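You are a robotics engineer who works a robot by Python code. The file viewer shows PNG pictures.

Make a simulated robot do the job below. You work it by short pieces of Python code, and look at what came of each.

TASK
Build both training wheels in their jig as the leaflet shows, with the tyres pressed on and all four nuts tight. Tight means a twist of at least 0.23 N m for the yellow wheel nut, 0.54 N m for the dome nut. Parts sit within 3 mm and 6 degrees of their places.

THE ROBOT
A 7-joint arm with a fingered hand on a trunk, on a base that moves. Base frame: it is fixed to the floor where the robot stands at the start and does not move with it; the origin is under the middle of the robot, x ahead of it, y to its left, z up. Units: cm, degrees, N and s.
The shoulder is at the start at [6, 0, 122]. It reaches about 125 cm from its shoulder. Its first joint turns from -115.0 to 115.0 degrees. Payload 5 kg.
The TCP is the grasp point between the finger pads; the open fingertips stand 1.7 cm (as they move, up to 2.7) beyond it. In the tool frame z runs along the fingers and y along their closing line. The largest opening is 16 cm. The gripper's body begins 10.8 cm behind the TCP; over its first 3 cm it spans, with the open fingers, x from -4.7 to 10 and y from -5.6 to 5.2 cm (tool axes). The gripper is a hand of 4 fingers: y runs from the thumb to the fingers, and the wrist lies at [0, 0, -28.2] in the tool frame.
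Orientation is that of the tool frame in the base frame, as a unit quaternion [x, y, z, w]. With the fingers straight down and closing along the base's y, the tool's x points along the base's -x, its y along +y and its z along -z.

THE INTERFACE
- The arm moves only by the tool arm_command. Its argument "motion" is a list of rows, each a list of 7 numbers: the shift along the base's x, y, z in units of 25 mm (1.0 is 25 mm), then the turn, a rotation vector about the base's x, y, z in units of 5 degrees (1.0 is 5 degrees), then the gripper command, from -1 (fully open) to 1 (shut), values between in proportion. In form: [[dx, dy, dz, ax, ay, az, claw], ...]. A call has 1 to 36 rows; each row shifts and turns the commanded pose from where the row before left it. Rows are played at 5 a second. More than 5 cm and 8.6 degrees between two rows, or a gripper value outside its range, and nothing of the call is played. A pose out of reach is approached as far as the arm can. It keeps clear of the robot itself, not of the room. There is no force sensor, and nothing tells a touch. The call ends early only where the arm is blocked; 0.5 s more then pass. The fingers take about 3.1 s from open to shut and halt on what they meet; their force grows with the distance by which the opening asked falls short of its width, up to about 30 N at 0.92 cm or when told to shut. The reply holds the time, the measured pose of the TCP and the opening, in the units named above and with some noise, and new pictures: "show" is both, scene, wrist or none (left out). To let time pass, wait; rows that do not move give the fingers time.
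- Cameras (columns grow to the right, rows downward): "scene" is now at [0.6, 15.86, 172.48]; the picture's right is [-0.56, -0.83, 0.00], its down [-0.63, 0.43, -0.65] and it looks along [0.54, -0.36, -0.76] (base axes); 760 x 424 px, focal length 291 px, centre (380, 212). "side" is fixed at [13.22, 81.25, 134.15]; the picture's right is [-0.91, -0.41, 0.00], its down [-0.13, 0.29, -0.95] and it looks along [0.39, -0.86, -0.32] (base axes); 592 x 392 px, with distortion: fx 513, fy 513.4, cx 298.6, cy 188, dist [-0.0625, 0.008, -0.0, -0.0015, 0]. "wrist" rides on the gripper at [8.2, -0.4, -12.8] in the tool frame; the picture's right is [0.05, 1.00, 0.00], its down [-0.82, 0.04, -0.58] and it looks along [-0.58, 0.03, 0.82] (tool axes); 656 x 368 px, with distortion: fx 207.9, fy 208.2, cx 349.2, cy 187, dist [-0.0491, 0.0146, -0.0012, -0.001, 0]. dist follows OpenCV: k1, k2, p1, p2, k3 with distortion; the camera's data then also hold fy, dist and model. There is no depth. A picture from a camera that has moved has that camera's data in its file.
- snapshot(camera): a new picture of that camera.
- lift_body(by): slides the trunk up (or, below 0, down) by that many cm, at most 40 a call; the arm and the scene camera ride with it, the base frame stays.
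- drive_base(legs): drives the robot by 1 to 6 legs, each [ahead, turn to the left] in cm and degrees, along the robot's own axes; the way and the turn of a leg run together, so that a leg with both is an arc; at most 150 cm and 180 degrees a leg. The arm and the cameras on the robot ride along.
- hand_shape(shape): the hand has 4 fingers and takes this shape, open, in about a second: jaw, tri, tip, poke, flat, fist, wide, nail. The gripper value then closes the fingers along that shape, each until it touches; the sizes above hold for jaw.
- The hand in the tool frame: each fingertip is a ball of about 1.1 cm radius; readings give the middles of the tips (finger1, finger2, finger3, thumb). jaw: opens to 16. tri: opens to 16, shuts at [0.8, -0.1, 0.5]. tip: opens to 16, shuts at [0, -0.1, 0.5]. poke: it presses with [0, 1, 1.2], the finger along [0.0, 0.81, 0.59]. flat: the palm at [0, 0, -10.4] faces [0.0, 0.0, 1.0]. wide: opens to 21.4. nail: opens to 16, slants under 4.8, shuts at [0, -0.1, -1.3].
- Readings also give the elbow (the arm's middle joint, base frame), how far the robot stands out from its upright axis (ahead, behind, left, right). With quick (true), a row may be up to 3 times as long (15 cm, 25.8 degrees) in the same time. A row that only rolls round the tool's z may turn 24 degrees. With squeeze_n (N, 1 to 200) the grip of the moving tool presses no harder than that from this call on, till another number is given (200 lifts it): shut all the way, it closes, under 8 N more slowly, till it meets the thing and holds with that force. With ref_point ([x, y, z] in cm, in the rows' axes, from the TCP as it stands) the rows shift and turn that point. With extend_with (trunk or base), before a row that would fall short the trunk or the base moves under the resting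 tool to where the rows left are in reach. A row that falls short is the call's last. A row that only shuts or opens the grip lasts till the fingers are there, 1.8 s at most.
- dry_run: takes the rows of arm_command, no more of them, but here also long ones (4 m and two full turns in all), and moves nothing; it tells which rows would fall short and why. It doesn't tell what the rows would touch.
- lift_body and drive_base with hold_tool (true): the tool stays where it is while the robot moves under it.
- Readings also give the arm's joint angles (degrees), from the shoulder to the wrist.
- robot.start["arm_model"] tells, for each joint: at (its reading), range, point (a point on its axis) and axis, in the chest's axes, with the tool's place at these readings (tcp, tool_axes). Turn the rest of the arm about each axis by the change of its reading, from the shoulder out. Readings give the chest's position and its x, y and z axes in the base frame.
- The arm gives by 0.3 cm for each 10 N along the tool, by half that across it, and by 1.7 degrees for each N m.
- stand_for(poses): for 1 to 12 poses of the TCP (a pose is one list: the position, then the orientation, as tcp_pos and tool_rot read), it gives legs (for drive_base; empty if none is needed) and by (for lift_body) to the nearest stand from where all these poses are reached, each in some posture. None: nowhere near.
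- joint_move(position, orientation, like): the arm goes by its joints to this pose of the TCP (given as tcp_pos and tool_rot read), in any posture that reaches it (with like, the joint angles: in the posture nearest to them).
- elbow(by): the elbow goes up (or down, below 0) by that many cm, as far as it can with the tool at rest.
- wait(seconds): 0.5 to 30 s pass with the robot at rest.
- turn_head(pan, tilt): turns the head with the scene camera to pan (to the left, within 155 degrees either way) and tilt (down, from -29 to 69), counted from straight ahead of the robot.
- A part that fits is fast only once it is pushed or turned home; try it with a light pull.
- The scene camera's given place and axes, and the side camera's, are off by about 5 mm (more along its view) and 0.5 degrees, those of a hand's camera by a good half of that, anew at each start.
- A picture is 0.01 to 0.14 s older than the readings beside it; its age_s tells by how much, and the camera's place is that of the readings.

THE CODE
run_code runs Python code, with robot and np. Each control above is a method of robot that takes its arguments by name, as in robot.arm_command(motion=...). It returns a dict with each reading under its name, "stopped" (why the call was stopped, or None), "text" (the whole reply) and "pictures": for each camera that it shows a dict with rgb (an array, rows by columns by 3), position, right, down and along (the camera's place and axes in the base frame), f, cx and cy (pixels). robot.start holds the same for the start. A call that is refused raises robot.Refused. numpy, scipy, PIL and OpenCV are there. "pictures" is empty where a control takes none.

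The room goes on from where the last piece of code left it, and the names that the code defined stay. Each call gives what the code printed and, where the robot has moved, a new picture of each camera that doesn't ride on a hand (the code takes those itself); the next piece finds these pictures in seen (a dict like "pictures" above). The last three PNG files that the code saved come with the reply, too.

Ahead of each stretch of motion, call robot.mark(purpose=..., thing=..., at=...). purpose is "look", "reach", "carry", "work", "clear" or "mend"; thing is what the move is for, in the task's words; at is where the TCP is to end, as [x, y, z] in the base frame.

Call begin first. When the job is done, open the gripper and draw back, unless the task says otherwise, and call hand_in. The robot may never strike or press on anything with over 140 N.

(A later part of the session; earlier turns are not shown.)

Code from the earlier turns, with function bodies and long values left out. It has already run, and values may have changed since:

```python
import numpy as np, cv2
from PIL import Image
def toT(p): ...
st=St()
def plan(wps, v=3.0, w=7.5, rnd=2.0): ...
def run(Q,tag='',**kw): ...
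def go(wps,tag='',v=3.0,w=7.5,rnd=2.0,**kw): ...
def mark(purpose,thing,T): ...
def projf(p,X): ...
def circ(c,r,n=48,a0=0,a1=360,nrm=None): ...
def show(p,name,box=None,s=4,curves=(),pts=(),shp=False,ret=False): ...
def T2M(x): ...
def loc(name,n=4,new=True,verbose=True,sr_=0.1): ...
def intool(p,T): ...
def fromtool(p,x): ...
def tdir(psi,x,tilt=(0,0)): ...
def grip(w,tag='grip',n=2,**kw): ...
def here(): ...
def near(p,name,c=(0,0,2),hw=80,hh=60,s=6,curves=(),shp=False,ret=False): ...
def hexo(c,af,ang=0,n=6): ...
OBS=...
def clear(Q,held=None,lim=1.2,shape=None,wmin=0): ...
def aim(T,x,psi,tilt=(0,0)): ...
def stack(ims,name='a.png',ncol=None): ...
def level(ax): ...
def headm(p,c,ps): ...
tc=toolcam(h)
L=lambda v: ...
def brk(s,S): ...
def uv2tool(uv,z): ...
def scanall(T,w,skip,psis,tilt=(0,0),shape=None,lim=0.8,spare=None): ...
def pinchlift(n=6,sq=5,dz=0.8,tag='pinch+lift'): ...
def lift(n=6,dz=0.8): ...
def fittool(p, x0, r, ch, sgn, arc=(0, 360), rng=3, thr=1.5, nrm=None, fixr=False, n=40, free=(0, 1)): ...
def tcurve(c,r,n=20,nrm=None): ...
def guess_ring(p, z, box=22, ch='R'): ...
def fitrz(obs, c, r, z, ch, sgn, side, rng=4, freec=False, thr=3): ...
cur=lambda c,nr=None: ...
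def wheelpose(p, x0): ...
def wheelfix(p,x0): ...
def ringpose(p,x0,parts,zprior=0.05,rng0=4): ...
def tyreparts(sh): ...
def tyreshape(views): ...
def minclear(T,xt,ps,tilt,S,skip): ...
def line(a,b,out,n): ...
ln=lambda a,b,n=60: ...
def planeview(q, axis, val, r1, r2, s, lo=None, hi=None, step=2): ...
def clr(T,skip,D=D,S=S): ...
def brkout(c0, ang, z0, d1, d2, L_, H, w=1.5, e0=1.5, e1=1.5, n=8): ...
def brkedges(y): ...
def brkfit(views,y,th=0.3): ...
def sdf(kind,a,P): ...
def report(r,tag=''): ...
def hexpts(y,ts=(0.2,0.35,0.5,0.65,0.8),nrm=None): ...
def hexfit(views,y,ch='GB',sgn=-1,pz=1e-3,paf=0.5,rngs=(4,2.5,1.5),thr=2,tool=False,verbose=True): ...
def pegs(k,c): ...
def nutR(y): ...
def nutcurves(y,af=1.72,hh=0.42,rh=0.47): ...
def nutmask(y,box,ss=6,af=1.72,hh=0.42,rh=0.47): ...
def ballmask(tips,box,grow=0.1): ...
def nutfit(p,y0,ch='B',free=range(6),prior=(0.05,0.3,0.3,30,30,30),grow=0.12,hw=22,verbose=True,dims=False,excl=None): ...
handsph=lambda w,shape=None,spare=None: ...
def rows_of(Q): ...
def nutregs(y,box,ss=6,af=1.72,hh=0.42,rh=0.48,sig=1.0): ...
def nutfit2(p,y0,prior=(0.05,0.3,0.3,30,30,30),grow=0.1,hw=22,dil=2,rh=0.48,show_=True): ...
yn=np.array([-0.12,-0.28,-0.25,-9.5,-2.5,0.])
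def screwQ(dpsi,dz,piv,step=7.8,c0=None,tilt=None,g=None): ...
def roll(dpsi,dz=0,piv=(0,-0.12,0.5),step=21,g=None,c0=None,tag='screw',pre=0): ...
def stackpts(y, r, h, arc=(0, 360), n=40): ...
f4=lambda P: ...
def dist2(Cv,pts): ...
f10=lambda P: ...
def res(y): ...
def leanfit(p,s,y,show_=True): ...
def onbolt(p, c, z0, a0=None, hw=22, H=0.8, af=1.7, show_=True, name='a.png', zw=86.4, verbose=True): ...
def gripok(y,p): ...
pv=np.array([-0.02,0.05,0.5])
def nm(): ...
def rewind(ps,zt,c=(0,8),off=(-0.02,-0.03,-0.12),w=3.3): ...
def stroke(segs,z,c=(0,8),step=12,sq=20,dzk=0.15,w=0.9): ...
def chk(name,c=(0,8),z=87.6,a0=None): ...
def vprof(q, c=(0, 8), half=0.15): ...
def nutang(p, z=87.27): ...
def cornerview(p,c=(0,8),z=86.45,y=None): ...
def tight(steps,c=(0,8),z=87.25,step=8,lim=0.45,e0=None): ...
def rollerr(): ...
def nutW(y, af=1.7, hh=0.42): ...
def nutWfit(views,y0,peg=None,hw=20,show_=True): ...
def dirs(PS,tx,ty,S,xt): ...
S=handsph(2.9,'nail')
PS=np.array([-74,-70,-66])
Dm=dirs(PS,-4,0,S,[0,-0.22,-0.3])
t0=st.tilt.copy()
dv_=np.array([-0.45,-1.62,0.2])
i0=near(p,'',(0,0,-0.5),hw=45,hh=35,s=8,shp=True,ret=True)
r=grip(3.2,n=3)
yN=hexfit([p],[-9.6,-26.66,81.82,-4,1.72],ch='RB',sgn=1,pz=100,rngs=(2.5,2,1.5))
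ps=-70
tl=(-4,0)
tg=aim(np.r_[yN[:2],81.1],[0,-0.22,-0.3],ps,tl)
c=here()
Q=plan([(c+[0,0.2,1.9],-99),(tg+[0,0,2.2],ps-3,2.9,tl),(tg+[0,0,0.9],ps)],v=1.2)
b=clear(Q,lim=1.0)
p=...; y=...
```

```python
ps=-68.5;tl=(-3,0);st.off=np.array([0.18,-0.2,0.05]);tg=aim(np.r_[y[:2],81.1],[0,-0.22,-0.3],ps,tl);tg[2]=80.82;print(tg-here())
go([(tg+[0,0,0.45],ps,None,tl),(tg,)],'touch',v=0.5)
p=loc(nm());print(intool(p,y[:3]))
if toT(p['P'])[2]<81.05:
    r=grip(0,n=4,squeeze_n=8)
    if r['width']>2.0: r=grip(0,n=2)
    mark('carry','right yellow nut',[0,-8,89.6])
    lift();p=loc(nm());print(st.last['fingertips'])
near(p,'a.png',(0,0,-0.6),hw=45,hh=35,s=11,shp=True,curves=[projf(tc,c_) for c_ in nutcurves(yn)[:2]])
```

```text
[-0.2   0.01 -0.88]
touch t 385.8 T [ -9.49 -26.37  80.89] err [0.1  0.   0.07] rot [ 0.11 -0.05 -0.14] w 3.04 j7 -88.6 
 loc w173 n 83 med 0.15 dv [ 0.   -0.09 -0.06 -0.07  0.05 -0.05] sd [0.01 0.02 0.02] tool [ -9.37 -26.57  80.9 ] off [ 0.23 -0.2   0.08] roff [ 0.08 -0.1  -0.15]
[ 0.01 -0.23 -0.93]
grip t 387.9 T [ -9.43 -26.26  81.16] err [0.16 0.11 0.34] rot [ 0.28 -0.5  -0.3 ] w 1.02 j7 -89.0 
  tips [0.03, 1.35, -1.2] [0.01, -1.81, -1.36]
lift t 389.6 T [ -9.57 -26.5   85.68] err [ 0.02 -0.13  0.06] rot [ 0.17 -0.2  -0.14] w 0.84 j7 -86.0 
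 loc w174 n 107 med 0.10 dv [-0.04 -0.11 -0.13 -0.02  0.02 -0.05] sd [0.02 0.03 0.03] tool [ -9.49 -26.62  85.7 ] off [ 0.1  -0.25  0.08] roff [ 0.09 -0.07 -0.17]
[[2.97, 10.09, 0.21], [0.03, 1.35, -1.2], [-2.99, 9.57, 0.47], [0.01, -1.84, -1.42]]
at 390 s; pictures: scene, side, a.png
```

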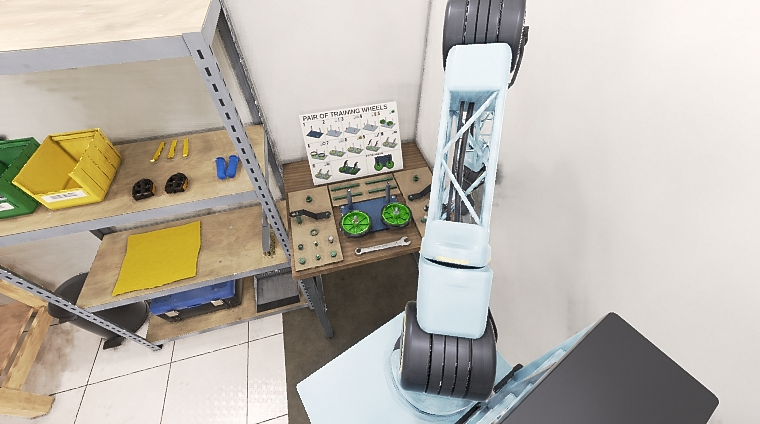

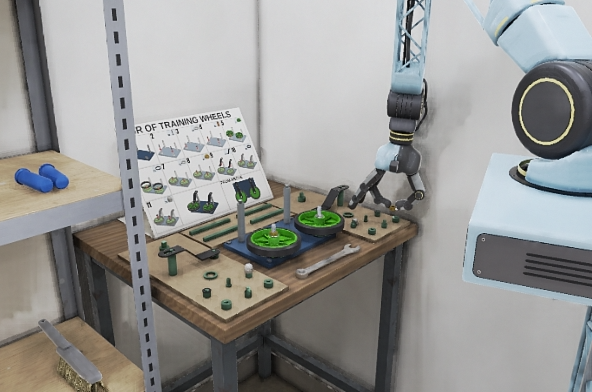

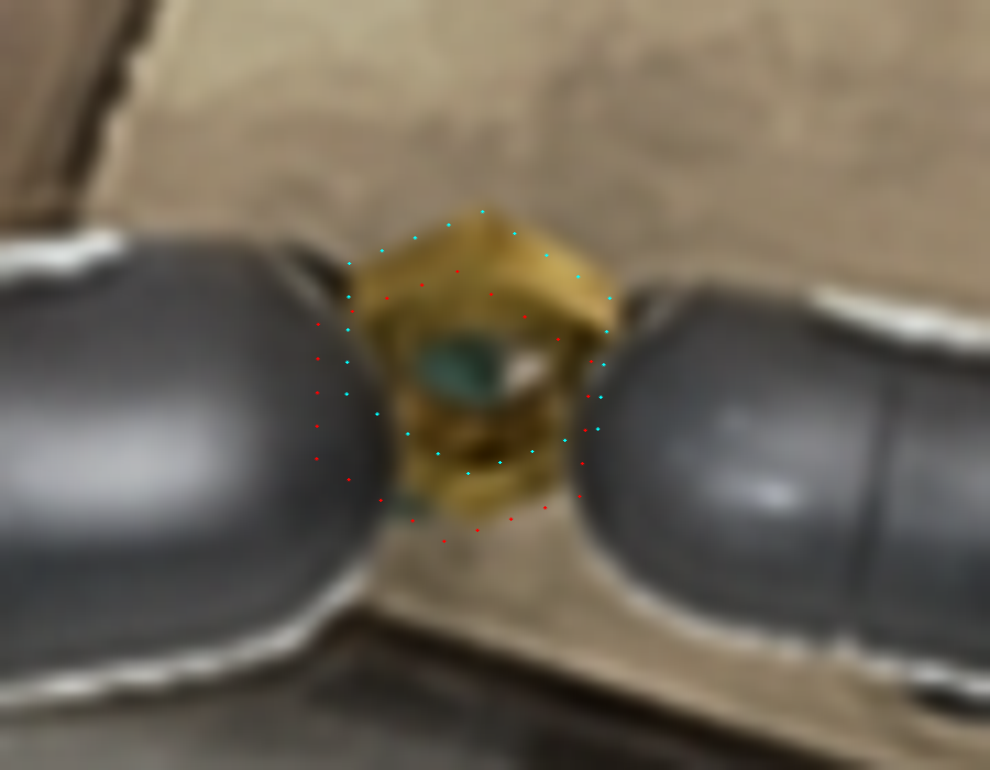

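```python
OBS.pop('ynutR');yn=nutfit(p,np.array([-0.05,-0.17,-0.2,0,0,0.]),prior=(0.03,0.3,0.05,30,5,30),dims=True)[:6]
ax=nutR(yn).apply([0,0,1]);tl=np.clip(level(ax),-4,4);nB=yn[:3]+0.40*ax;print(tl,nB)
ps=62;st.off=np.array([0.0,-0.05,-0.03]);tg=aim([0.0,-8.0,89.15+0.5],nB,ps,tl);c=here()
Q=plan([(np.r_[c[0]+0.5,c[1]+3,92.5],-60),(tg+[-1.5,-2,3],30,None,tl),(tg+[0,0,1.2],ps),(tg,)],w=8);b=clear(Q,lim=2,wmin=1.0)
if min([v[0] for k,v in b.items() if k!='boltR']+[9])>0.5:
    run(Q,'carry');p=loc(nm());print(st.last['fingertips'],st.last['joint angles'],toT(np.array(st.last['elbow'])))
    print('nut bottom',fromtool(p,nB))
    near(p,'a.png',(0,0,-0.3),hw=40,hh=35,s=12,shp=True,curves=[projf(tc,c_) for c_ in nutcurves(yn)[:2]]+[circ([0,-8,89.15],0.38,12)[0],circ([0,-8,86.4],1.07,24)[0]])
```

```text
nut [-0.08 -0.29 -0.28 27.2   0.22 19.81  1.7   0.37  0.39] cost 428.5 n 648 sd [0.05 0.01 0.09 3.03 1.58 2.03 0.02 0.02 0.03]
[-4.   -0.22] [-0.08 -0.48  0.07]
  clear: {'wall': (1.68, '0%', [-5.0, 0.0, -16.0]), 'pegDR': (1.83, '0%', [3.0, 10.0, 0.0]), 'domeR': (1.67, '0%', [3.0, 10.0, 0.0]), 'boltR': (0.92, '98%', [0.0, -2.0, -1.0])}
carry t 394.7 T [-0.17 -7.89 89.74] err [ 0.29 -0.09 -0.05] rot [-0.07  0.23 -0.26] w 0.84 j7 -155.4 
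 loc w175 n 173 med 0.12 dv [-0.03 -0.    0.07  0.01  0.04  0.08] sd [0.03 0.02 0.04] tool [-0.25 -8.   89.74] off [ 0.2  -0.19 -0.05] roff [-0.05  0.2  -0.16]
[[2.96, 9.56, 0.38], [0.03, 1.35, -1.2], [-2.99, 9.52, 0.51], [0.01, -1.84, -1.42]] [38.4, 41.1, 9.6, 112.4, -10.0, 31.2, -155.4] [-23.61  -7.51 156.89]
nut bottom [ 0.2  -8.15 89.63]
at 395 s; pictures: scene, side, a.png
```

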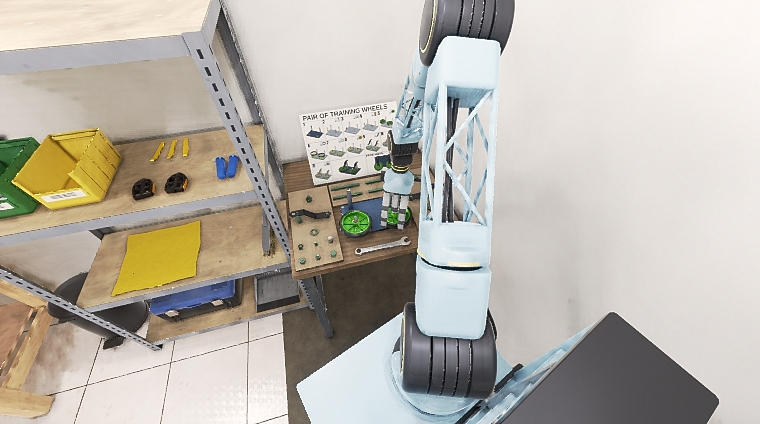

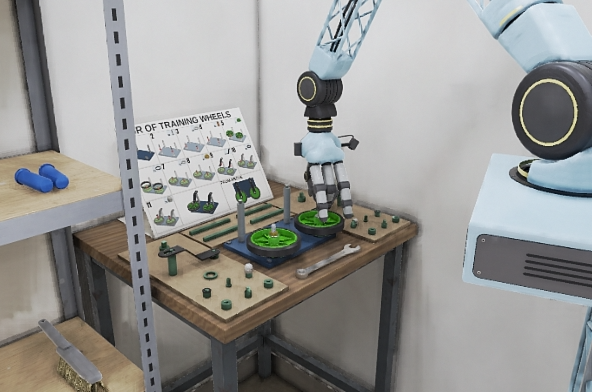

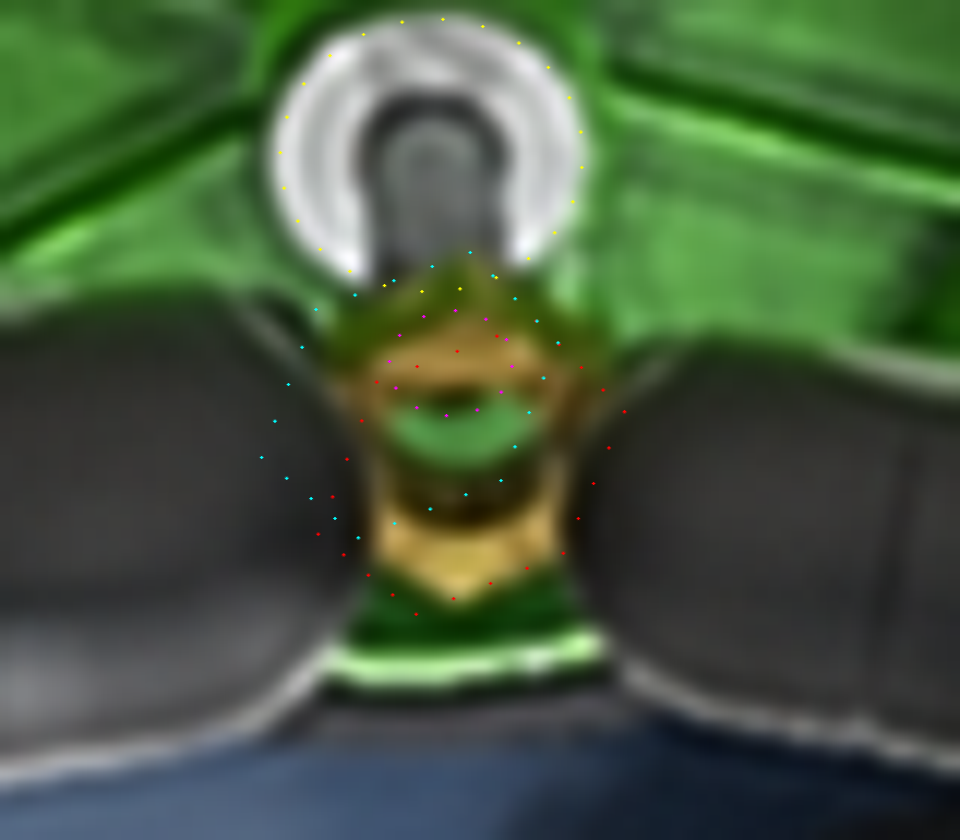

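```python
yn=nutfit2(p,np.array([-0.08,-0.15,-0.2,0,0,0.]),prior=(0.02,0.3,0.02,30,30,30),rh=0.48,show_=False)
ax=nutR(yn).apply([0,0,1]);nB=yn[:3]+0.40*ax;print(level(ax),nB,fromtool(p,nB))
near(p,'a.png',(0,0,-0.3),hw=40,hh=35,s=12,shp=True,curves=[projf(tc,c_) for c_ in nutcurves(yn)]+[circ([0,-8,89.15],0.38,12)[0]])
```

```text
nut [-0.09 -0.17 -0.2   2.62 -4.99  1.46] cost 711 n 391
(np.float64(-2.61672000727482), np.float64(4.991157907789378)) [-0.12 -0.18  0.2 ] [-0.05 -7.97 89.53]
at 395 s; pictures: a.png
```

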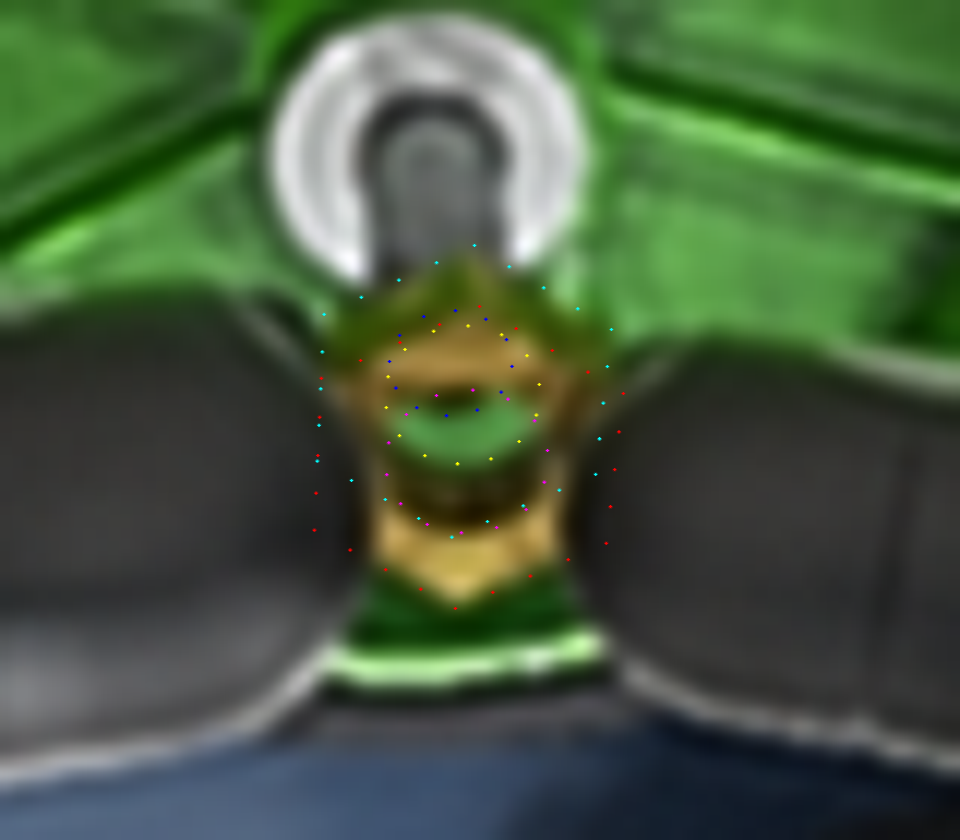

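```python
tl=np.array([-2.5,2.5]);mark('work','right yellow nut',[0,-8,88.6]);c1=here()+tdir(st.psi,nB,st.tilt)+[0.04,-0.03,0];Q=[]
for d,dp in((0.15,0),(0.35,2),(0.55,-3),(0.75,3),(0.95,-2),(1.12,0)):
    Q.append(np.r_[c1-[0,0,d]-tdir(st.psi+dp,nB,tl),st.psi+dp,tl,st.g])
run(np.array(Q),'set');p=loc(nm());print('nut bottom',fromtool(p,nB),st.last['fingertips'])
near(p,'a.png',(0,0,-0.3),hw=40,hh=35,s=12,shp=True,curves=[projf(tc,c_) for c_ in nutcurves(yn)[:2]]+[circ([0,-8,89.15],0.38,12)[0],circ([0,-8,86.4],1.07,24)[0]])
```

```text
set t 396.7 T [-0.5  -7.96 88.75] err [-0.09 -0.14  0.08] rot [ 0.11  0.19 -0.16] w 0.83 j7 -151.7 
 loc w176 n 162 med 0.12 dv [ 0.07 -0.05 -0.   -0.    0.02 -0.09] sd [0.03 0.02 0.04] tool [-0.46 -7.92 88.72] off [-0.05 -0.1   0.06] roff [ 0.04  0.28 -0.03]
nut bottom [-0.25 -7.91 88.51] [[2.96, 9.56, 0.38], [0.03, 1.35, -1.2], [-2.99, 9.52, 0.51], [0.01, -1.84, -1.42]]
at 397 s; pictures: scene, side, a.png
```

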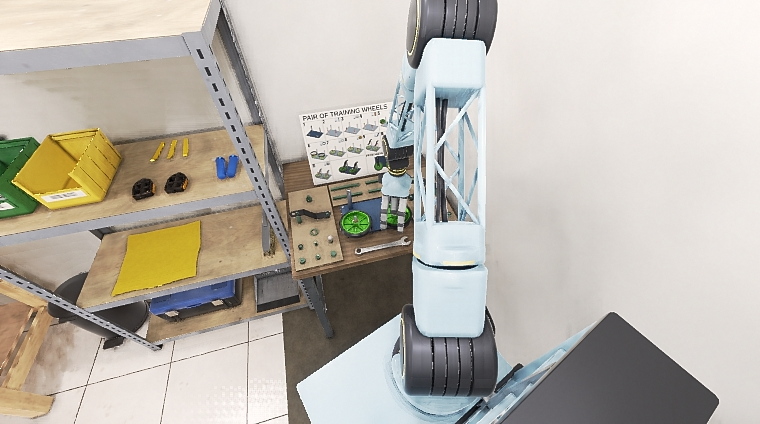

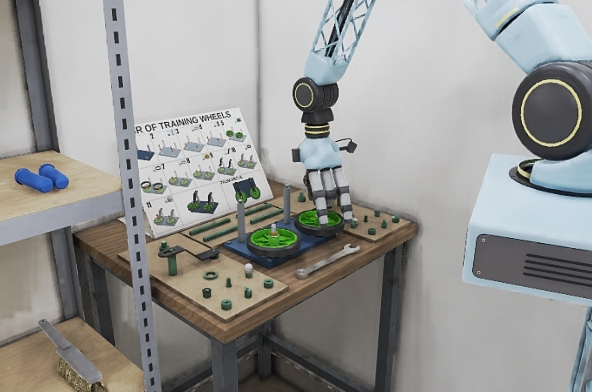

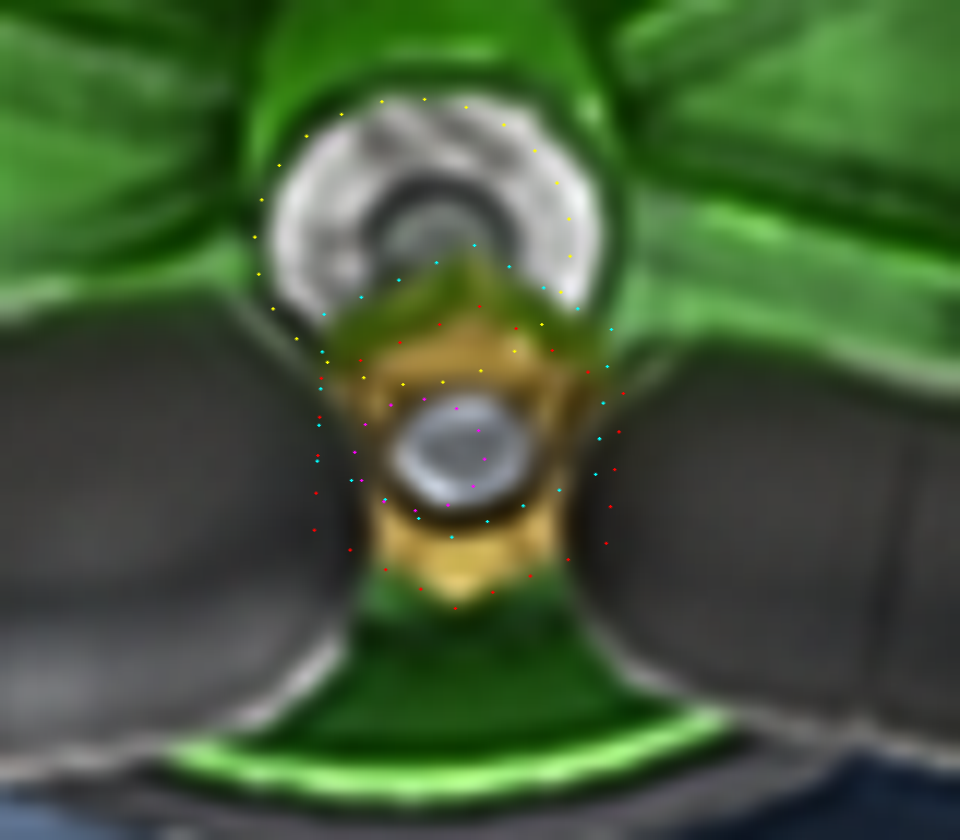

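```python
c=here()+[0.2,-0.07,-0.15];run(np.array([np.r_[c,st.psi,st.tilt,st.g]]),'set')
grip(3.2,n=2);go([(here()+[0,0,1.1],None,None,(0,0))],'up',v=0.8)
p,y,im=chk(nm(),(0,-8),87.8)
stack([im,cornerview(p,(0,-8),87.0,y)],'a.png')
```

```text
set t 397.2 T [-0.24 -7.89 88.6 ] err [-0.03 -0.    0.08] rot [-0.06  0.2  -0.16] w 0.84 j7 -152.8 
grip t 399.0 T [-0.26 -7.9  88.62] err [-0.04 -0.01  0.1 ] rot [-0.04  0.37 -0.16] w 3.13 j7 -152.8 
  tips [0.06, 2.57, -1.11] [-0.02, -2.88, -1.39]
up t 399.9 T [-0.23 -8.06 89.8 ] err [-0.01 -0.17  0.18] rot [0.17 0.15 0.06] w 3.13 j7 -154.2 
w177 psi 62 tool z 89.73 off [-0.01 -0.2   0.11] roll err 0.02 f2 [0.06, 2.57, -1.11] th [0.0, -2.84, -1.38] hand ang 2
  nut top 87.85 ang 2.8 axis [-0.04 -8.01] in tool [-0.16 -0.12  2.28] cost 409
at 400 s; pictures: scene, side, a.png
```

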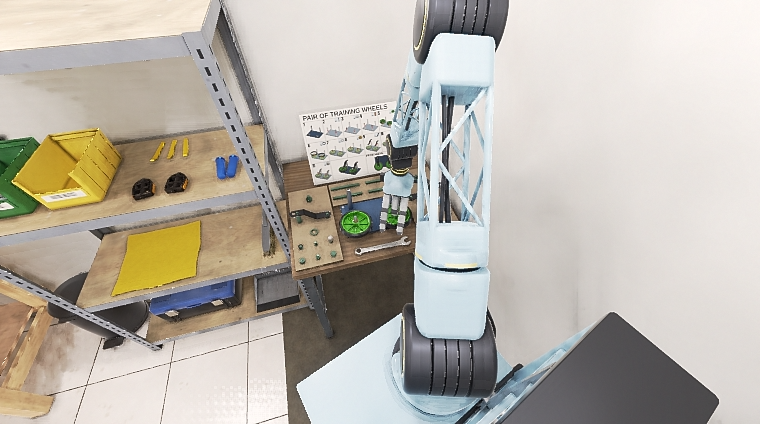

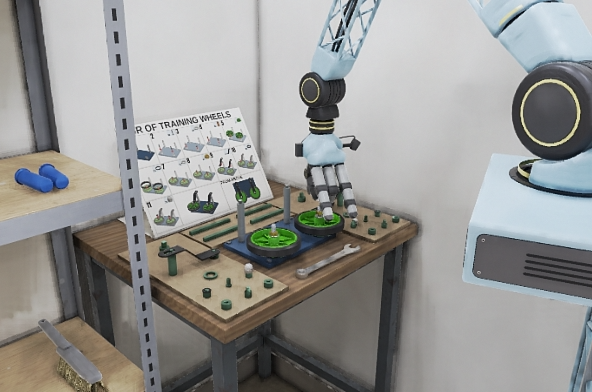

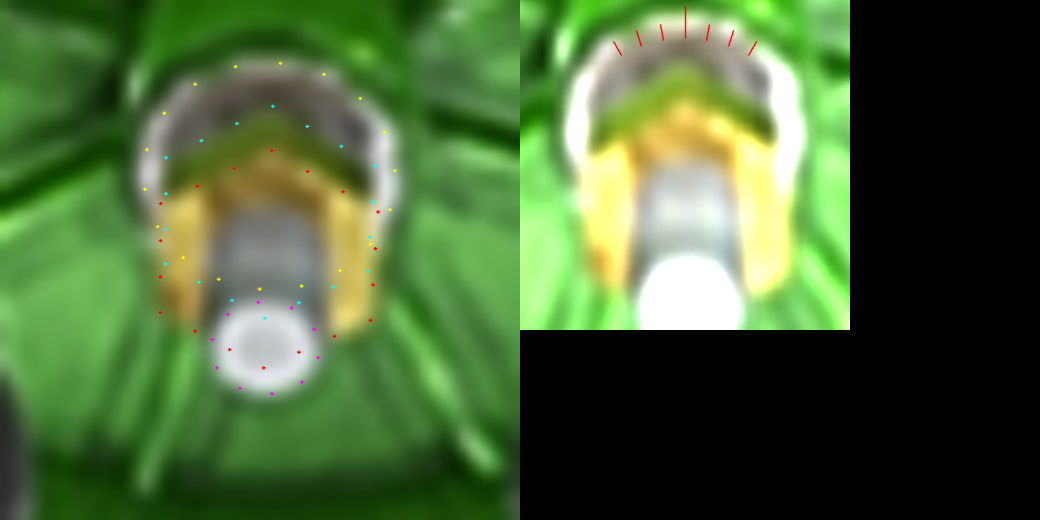

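```python
OBS['ynutR']=('cyl',[0,-8,1.07,87.85]);CR=(-0.03,-8.02)
mark('reach','right yellow nut',[0,-8,88.1])
r=robot.hand_shape(shape='jaw');st.shape='jaw';st.g=-1;report(r,'shape')
st.off[2]=0.02;tg=aim([*CR,88.1-0.5],pv,st.psi)
run(plan([(tg+[0,0,0.3],None,3.6),(tg,None,3.3)]),'reach');p,y,im=chk(nm(),CR,87.8);ims=[im]
x=intool(p,[y[2],y[3],87.4])
if abs((y[1]-st.psi+30)%60-30)<12 and abs(x[0])<0.15:
    mark('work','right yellow nut',here())
    p,y,i2=stroke((-120,-180),87.75,CR,dzk=0.15);ims+=i2
stack(ims,'a.png')
```

```text
shape t 400.8 T [-0.25 -8.01 89.76] err [-0.04 -0.12  0.14] rot [0.17 0.15 0.06] w 16.03 j7 -154.2 
reach t 404.7 T [-0.04 -7.85 88.12] err [-0.05  0.02  0.04] rot [0.17 0.15 0.06] w 3.59 j7 -153.7 
w178 psi 62 tool z 88.15 off [-0.06 -0.    0.07] roll err 0.04 f2 [0.03, 2.71, 0.64] th [-0.01, -3.13, 0.36] hand ang 2
  nut top 87.87 ang 2.5 axis [-0.04 -8.  ] in tool [ 0.11 -0.08  0.68] cost 490
screw t 408.4 T [ 0.1  -7.99 88.04] err [ 0.18 -0.16  0.01] rot [ 0.22 -0.08  0.  ] w 1.14 j7 -70.6 
w179 psi -58 tool z 88.08 off [ 0.16 -0.24  0.05] roll err -0.02 f2 [-0.02, 1.64, 0.7] th [0.03, -1.8, 0.39] hand ang 2
  nut top 87.67 ang 2.9 axis [ 0.04 -7.97] in tool [0.1  0.02 0.8 ] cost 290
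screw t 412.1 T [-0.03 -7.86 88.06] err [-0.06 -0.05  0.11] rot [ 0.04  0.11 -0.25] w 1.08 j7 82.1 
  ELBOW [-18.13  22.61 145.59]
w180 psi -238 tool z 88.06 off [-0.09 -0.09  0.11] roll err -0.28 f2 [0.04, 1.77, 0.73] th [0.03, -1.8, 0.39] hand ang 2
  nut top 87.64 ang 1.5 axis [-0.07 -8.  ] in tool [0.07 0.06 0.82] cost 293
at 412 s; pictures: scene, side, a.png
```

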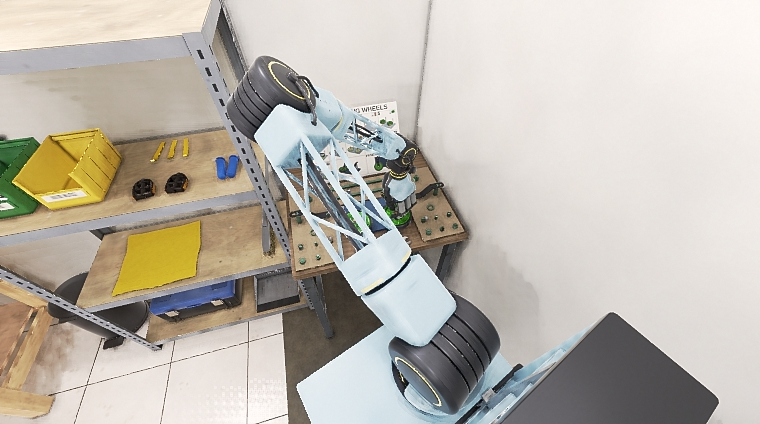

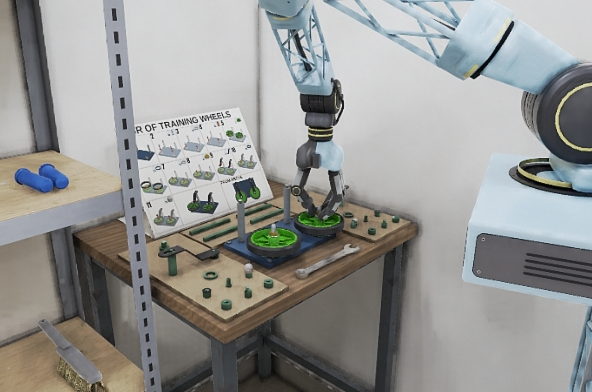

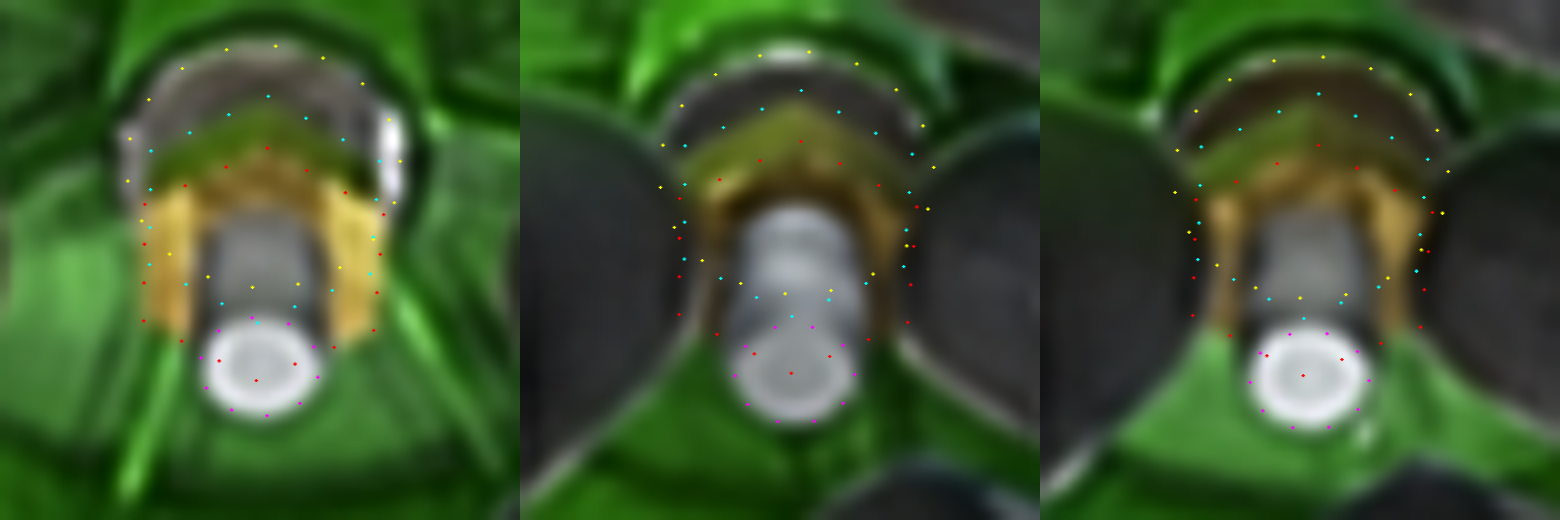

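```python
import inspect
mark('work','right yellow wheel nut',[CR[0],CR[1],88.0])
rewind(62,88.0,CR,off=(-0.03,-0.05,0.05))
p,y,im=chk(nm(),CR,87.7,a0=st.psi+3)
Image.fromarray(im).save('a.png')
```

```text
rewind t 416.9 T [-0.01 -8.   88.1 ] err [-0.05  0.02  0.15] rot [-0.22  0.26  0.31] w 3.32 j7 -153.8 
w181 psi 62 tool z 88.04 off [-0.04 -0.07  0.09] roll err 0.43 f2 [0.03, 2.75, 0.64] th [0.01, -2.93, 0.42] hand ang 2
  nut top 87.71 ang 5.9 axis [ 0. -8.] in tool [-0.08  0.03  0.73] cost 446
at 417 s; pictures: scene, side, a.png
```

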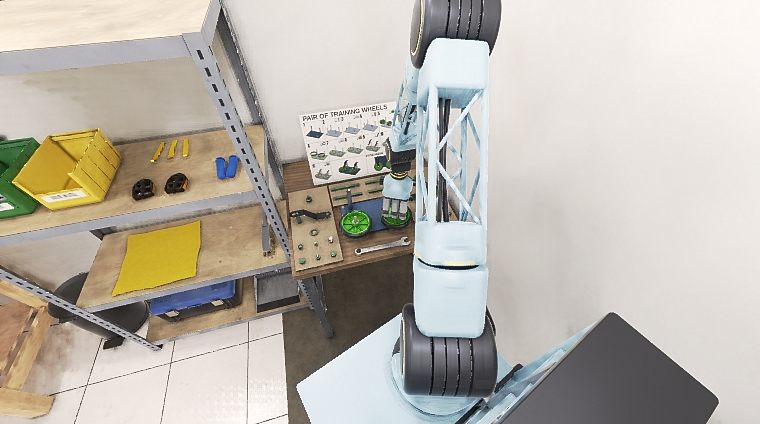

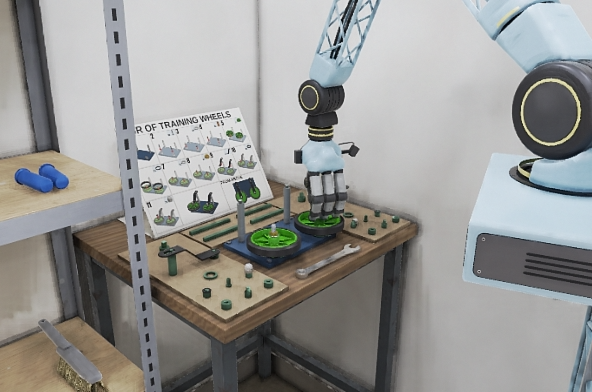

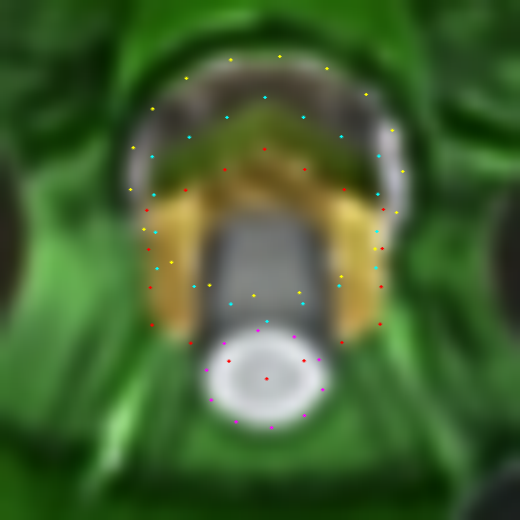

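```python
p,y,ims=stroke((-300,),87.6,CR,dzk=0.05)
Image.fromarray(ims[-1]).save('a.png')
```

```text
screw t 423.6 T [ 0.08 -8.04 88.08] err [ 0.03 -0.08  0.17] rot [ 0.    0.   -0.09] w 1.05 j7 82.1 
  ELBOW [-18.14  22.47 145.98]
w182 psi -238 tool z 88.11 off [ 0.01 -0.07  0.2 ] roll err -0.09 f2 [-0.01, 1.78, 0.73] th [-0.1, -1.96, 0.37] hand ang 2
  nut top 87.52 ang 5.5 axis [-0.04 -7.96] in tool [-0.11  0.06  0.99] cost 359
at 424 s; pictures: scene, side, a.png
```

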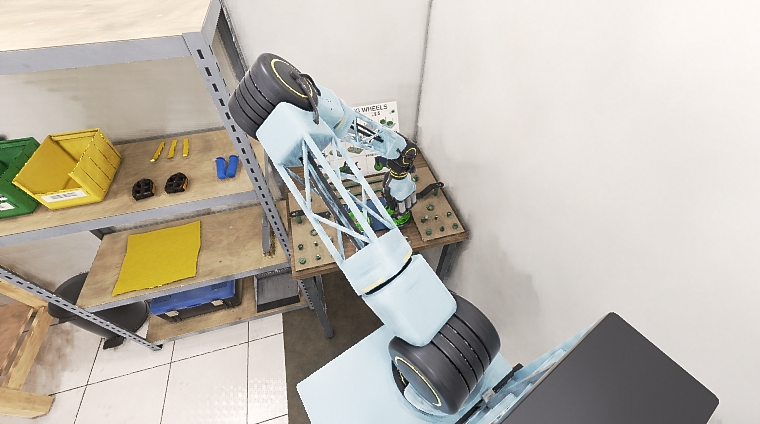

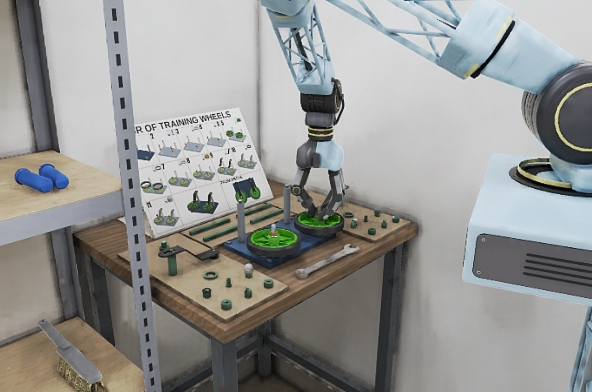

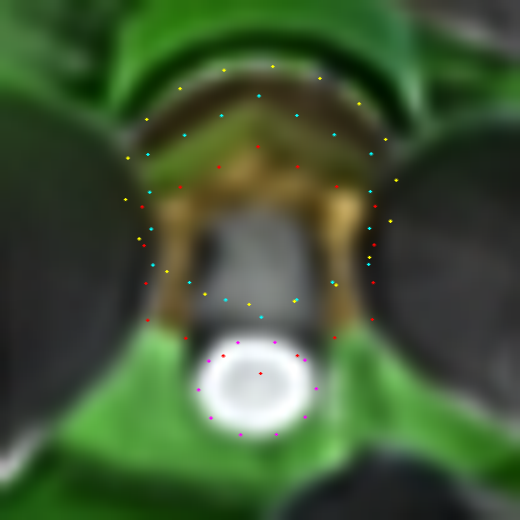

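```python
rewind(62,88.0,CR,off=(-0.03,-0.05,0.09))
p,y,im=chk(nm(),CR,87.55,a0=st.psi+3)
Image.fromarray(im).save('a.png')
if abs((y[1]-st.psi-4+30)%60-30)<9 and np.abs(intool(p,[y[2],y[3],87.5])[:2]).max()<0.22:
    p,y,ims=stroke((-300,),87.45,CR,dzk=0.0)
    Image.fromarray(ims[-1]).save('b.png')
```

```text
rewind t 428.3 T [-0.02 -8.   88.14] err [-0.06  0.01  0.23] rot [-0.07  0.09  0.31] w 3.14 j7 -154.9 
w183 psi 62 tool z 88.02 off [ 0.07 -0.01  0.11] roll err 0.43 f2 [-0.11, 2.69, 0.68] th [-0.03, -2.86, 0.28] hand ang 2
  nut top 87.58 ang 8.4 axis [ 0.02 -7.98] in tool [-0.    0.09  0.84] cost 561
screw t 435.0 T [ 0.01 -7.98 88.1 ] err [-0.04 -0.02  0.19] rot [ 0.07 -0.15 -0.41] w 1.05 j7 81.8 
  ELBOW [-17.76  22.61 146.07]
w184 psi -238 tool z 88.07 off [-0.11 -0.13  0.16] roll err -0.24 f2 [-0.02, 1.8, 0.66] th [-0.01, -1.81, 0.37] hand ang 2
  nut top 87.40 ang 10.6 axis [-0.15 -8.12] in tool [-0.02  0.09  1.07] cost 298
at 435 s; pictures: scene, side, a.png, b.png
```

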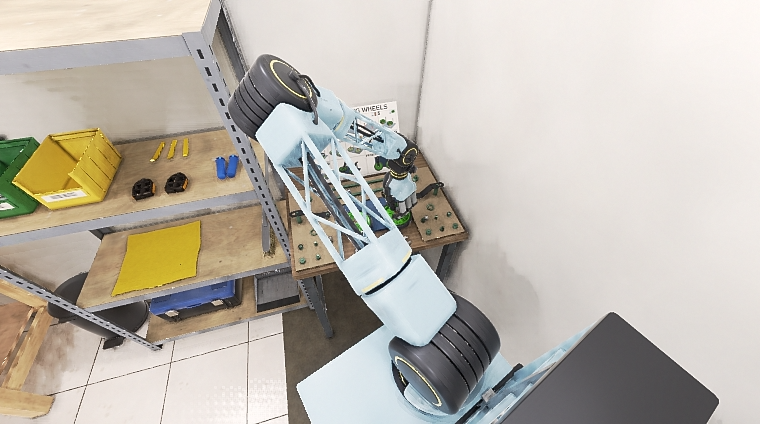

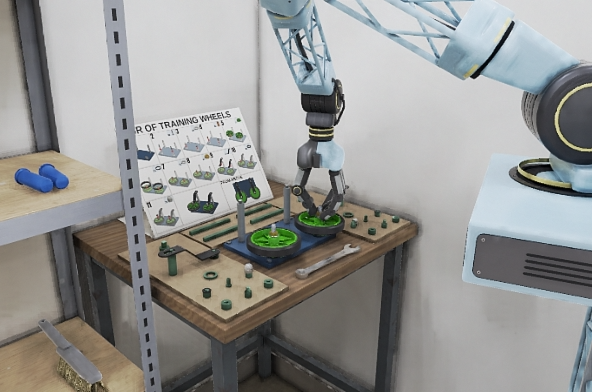

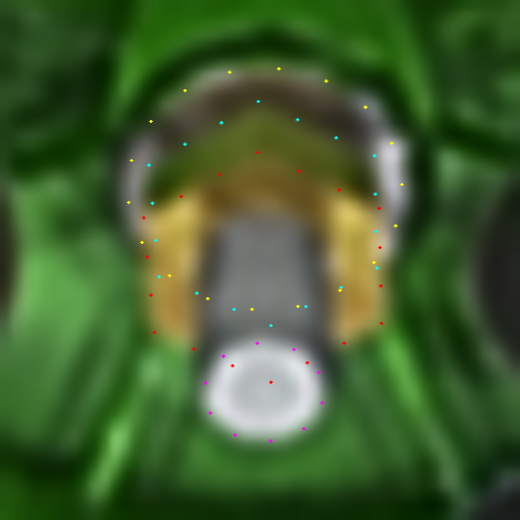

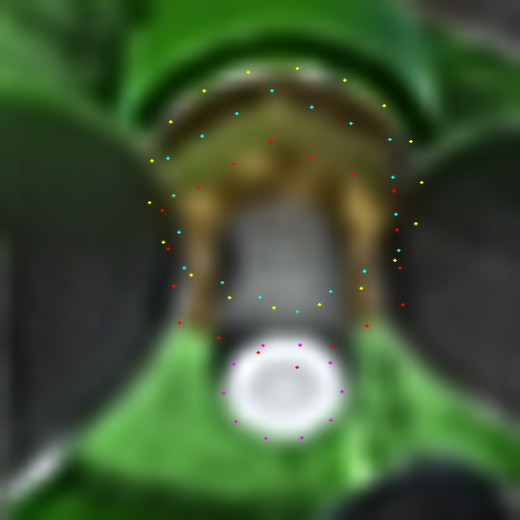

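```python
rewind(62,88.0,CR,off=(-0.03,-0.05,0.11))
p,y,im=chk(nm(),CR,87.43,a0=st.psi+3)
Image.fromarray(im).save('a.png')
if abs((y[1]-st.psi-4+30)%60-30)<9 and np.abs(intool(p,[y[2],y[3],87.5])[:2]).max()<0.22:
    p,y,ims=stroke((-300,),87.32,CR,dzk=0.0)
    Image.fromarray(ims[-1]).save('b.png')
```

```text
rewind t 439.8 T [-0.06 -8.01 88.13] err [-0.1  -0.    0.24] rot [-0.15  0.17  0.06] w 3.27 j7 -153.6 
w185 psi 62 tool z 88.08 off [-0.08 -0.13  0.19] roll err 0.12 f2 [0.0, 2.66, 0.79] th [0.08, -2.92, 0.41] hand ang 2
  nut top 87.43 ang 8.4 axis [ 0.01 -7.97] in tool [-0.19  0.03  1.05] cost 630
screw t 446.5 T [ 0.1  -7.96 88.05] err [0.05 0.   0.16] rot [ 0.    0.   -0.25] w 1.02 j7 82.4 
  ELBOW [-17.87  22.73 146.16]
w186 psi -238 tool z 88.15 off [-0.05 -0.03  0.26] roll err -0.26 f2 [-0.06, 1.87, 0.68] th [-0.01, -1.71, 0.46] hand ang 2
  nut top 87.26 ang 11.6 axis [-0.07 -7.98] in tool [-0.05  0.05  1.3 ] cost 411
at 446 s; pictures: scene, side, a.png, b.png
```

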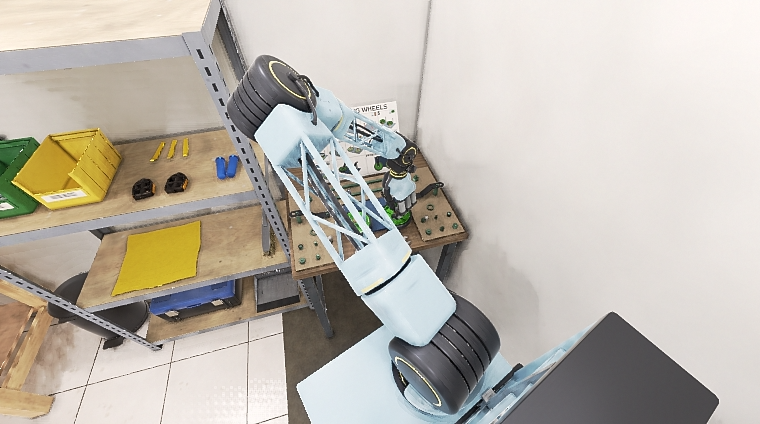

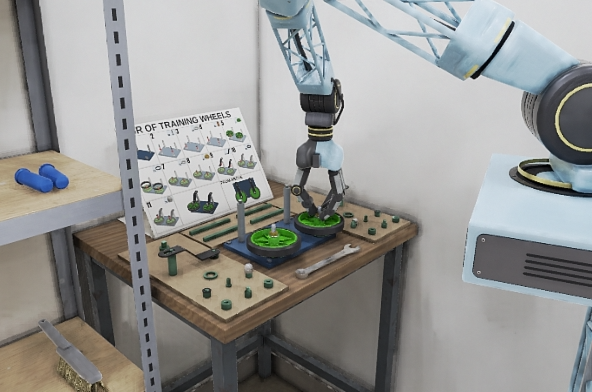

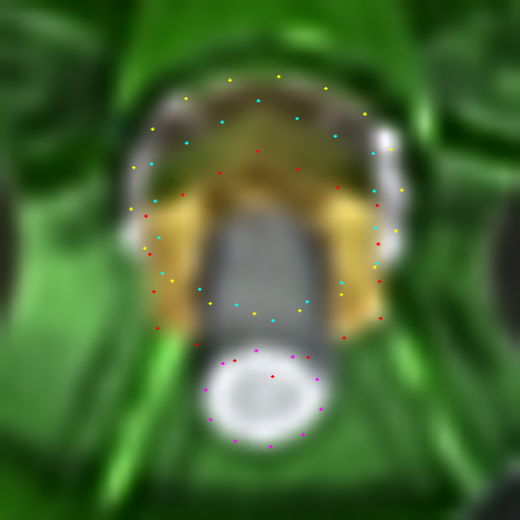

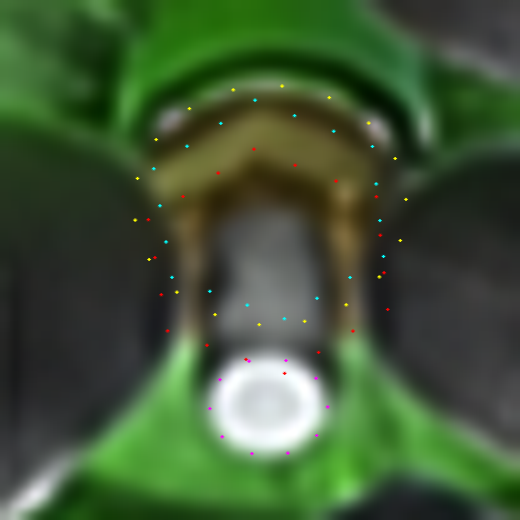

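```python
rewind(62,88.0,CR,off=(-0.04,-0.06,0.12))
p,y,im=chk(nm(),CR,87.3,a0=st.psi+3)
Image.fromarray(np.hstack([cv2.resize(im,(330,330)),cornerview(p,y=y,z=86.5)])).save('a.png')
```

```text
rewind t 451.2 T [-0.05 -7.89 88.15] err [-0.09  0.11  0.27] rot [-0.25 -0.06  0.1 ] w 3.33 j7 -153.1 
w187 psi 62 tool z 88.08 off [-0.06  0.04  0.2 ] roll err 0.17 f2 [0.04, 2.62, 0.73] th [0.04, -2.93, 0.38] hand ang 2
  nut top 87.30 ang 9.2 axis [ 0.01 -7.98] in tool [-0.   -0.03  1.18] cost 553
at 451 s; pictures: scene, side, a.png
```

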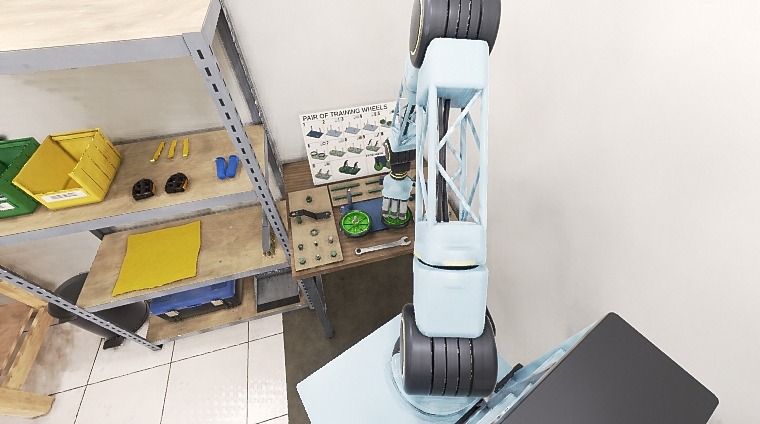

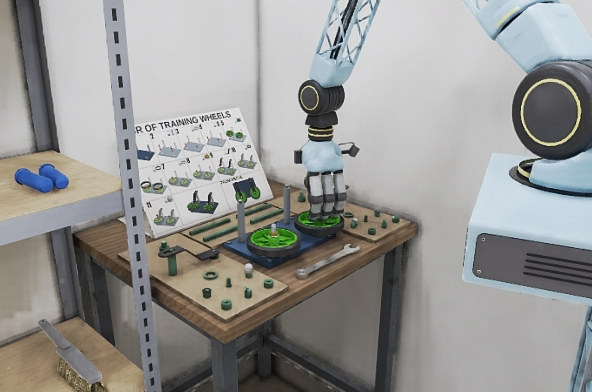

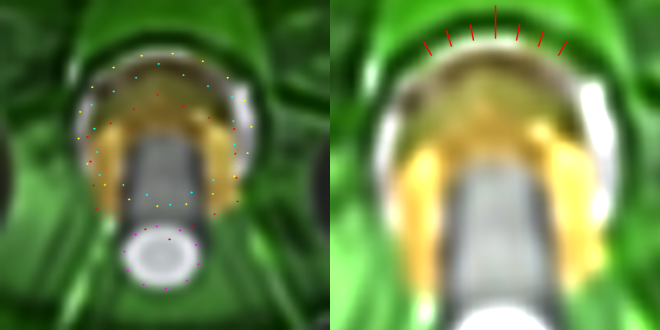

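```python
p,y,ims=stroke((-140,),87.25,CR,dzk=0.0)
p,ims2=tight((-30,-30,-30,-25),c=CR,z=87.22)
Image.fromarray(np.hstack([cornerview(L('w188'),y=y,z=86.45)]+ims2)).save('a.png')
```

```text
screw t 455.3 T [-0.09 -7.98 88.57] err [-0.05 -0.03  0.69] rot [ 0.18 -0.37 -0.13] w 0.95 j7 -55.6 
w188 psi -78 tool z 88.45 off [-0.   -0.14  0.57] roll err -0.15 f2 [-0.04, 1.7, 0.69] th [-0.01, -1.65, 0.4] hand ang 42
  nut top 87.20 ang 57.5 axis [-0.02 -8.02] in tool [0.06 0.03 1.65] cost 331
screw t 456.8 T [-0.2  -8.12 88.39] err [-0.17 -0.2   0.51] rot [ 0.08 -0.24 -0.1 ] w 1.07 j7 -32.5 
   w189 psi -108 tool z 88.41 roll err -0.06 f2 [0.04, 1.63, 0.65] th [0.0, -1.56, 0.31] top 87.21 ang-hand -26 x [0.29 0.04] axis [-0.01 -8.02]
at 457 s; pictures: scene, side, a.png
```

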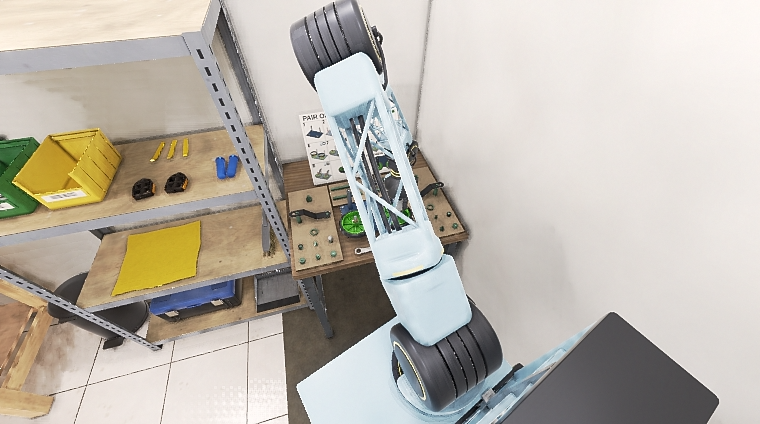

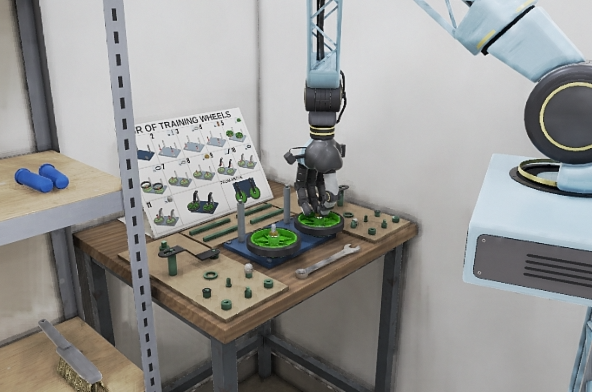

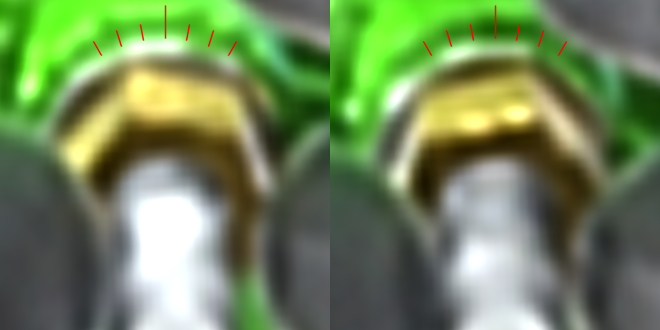

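```python
mark('clear','right yellow wheel nut',here()+[0,0,0.6])
go([(here()+[0,0,0.1],None,3.6)],'open')
go([(here()+[0,0,0.6],None,3.6)],'open')
p,y,im=chk(nm(),CR,87.22,a0=50)
Image.fromarray(np.hstack([cv2.resize(im,(330,330)),cornerview(p,y=y,z=86.45)])).save('a.png')
Image.fromarray(p['rgb']).resize((1312,736),Image.BICUBIC).save('b.png')
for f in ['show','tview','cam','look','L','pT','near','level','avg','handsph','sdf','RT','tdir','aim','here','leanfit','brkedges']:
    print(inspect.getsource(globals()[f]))
```

```text
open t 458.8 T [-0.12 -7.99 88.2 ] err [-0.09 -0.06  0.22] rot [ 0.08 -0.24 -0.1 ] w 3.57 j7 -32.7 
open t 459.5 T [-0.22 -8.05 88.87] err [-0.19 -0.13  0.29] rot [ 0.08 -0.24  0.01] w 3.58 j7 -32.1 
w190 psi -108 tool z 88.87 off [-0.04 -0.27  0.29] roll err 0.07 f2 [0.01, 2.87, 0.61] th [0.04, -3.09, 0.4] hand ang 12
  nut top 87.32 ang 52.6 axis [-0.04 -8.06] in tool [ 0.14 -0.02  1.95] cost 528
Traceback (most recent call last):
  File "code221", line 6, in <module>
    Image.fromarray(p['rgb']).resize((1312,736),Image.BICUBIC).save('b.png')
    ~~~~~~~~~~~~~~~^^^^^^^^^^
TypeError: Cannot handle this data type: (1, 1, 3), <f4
at 459 s; pictures: scene, side, a.png
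```

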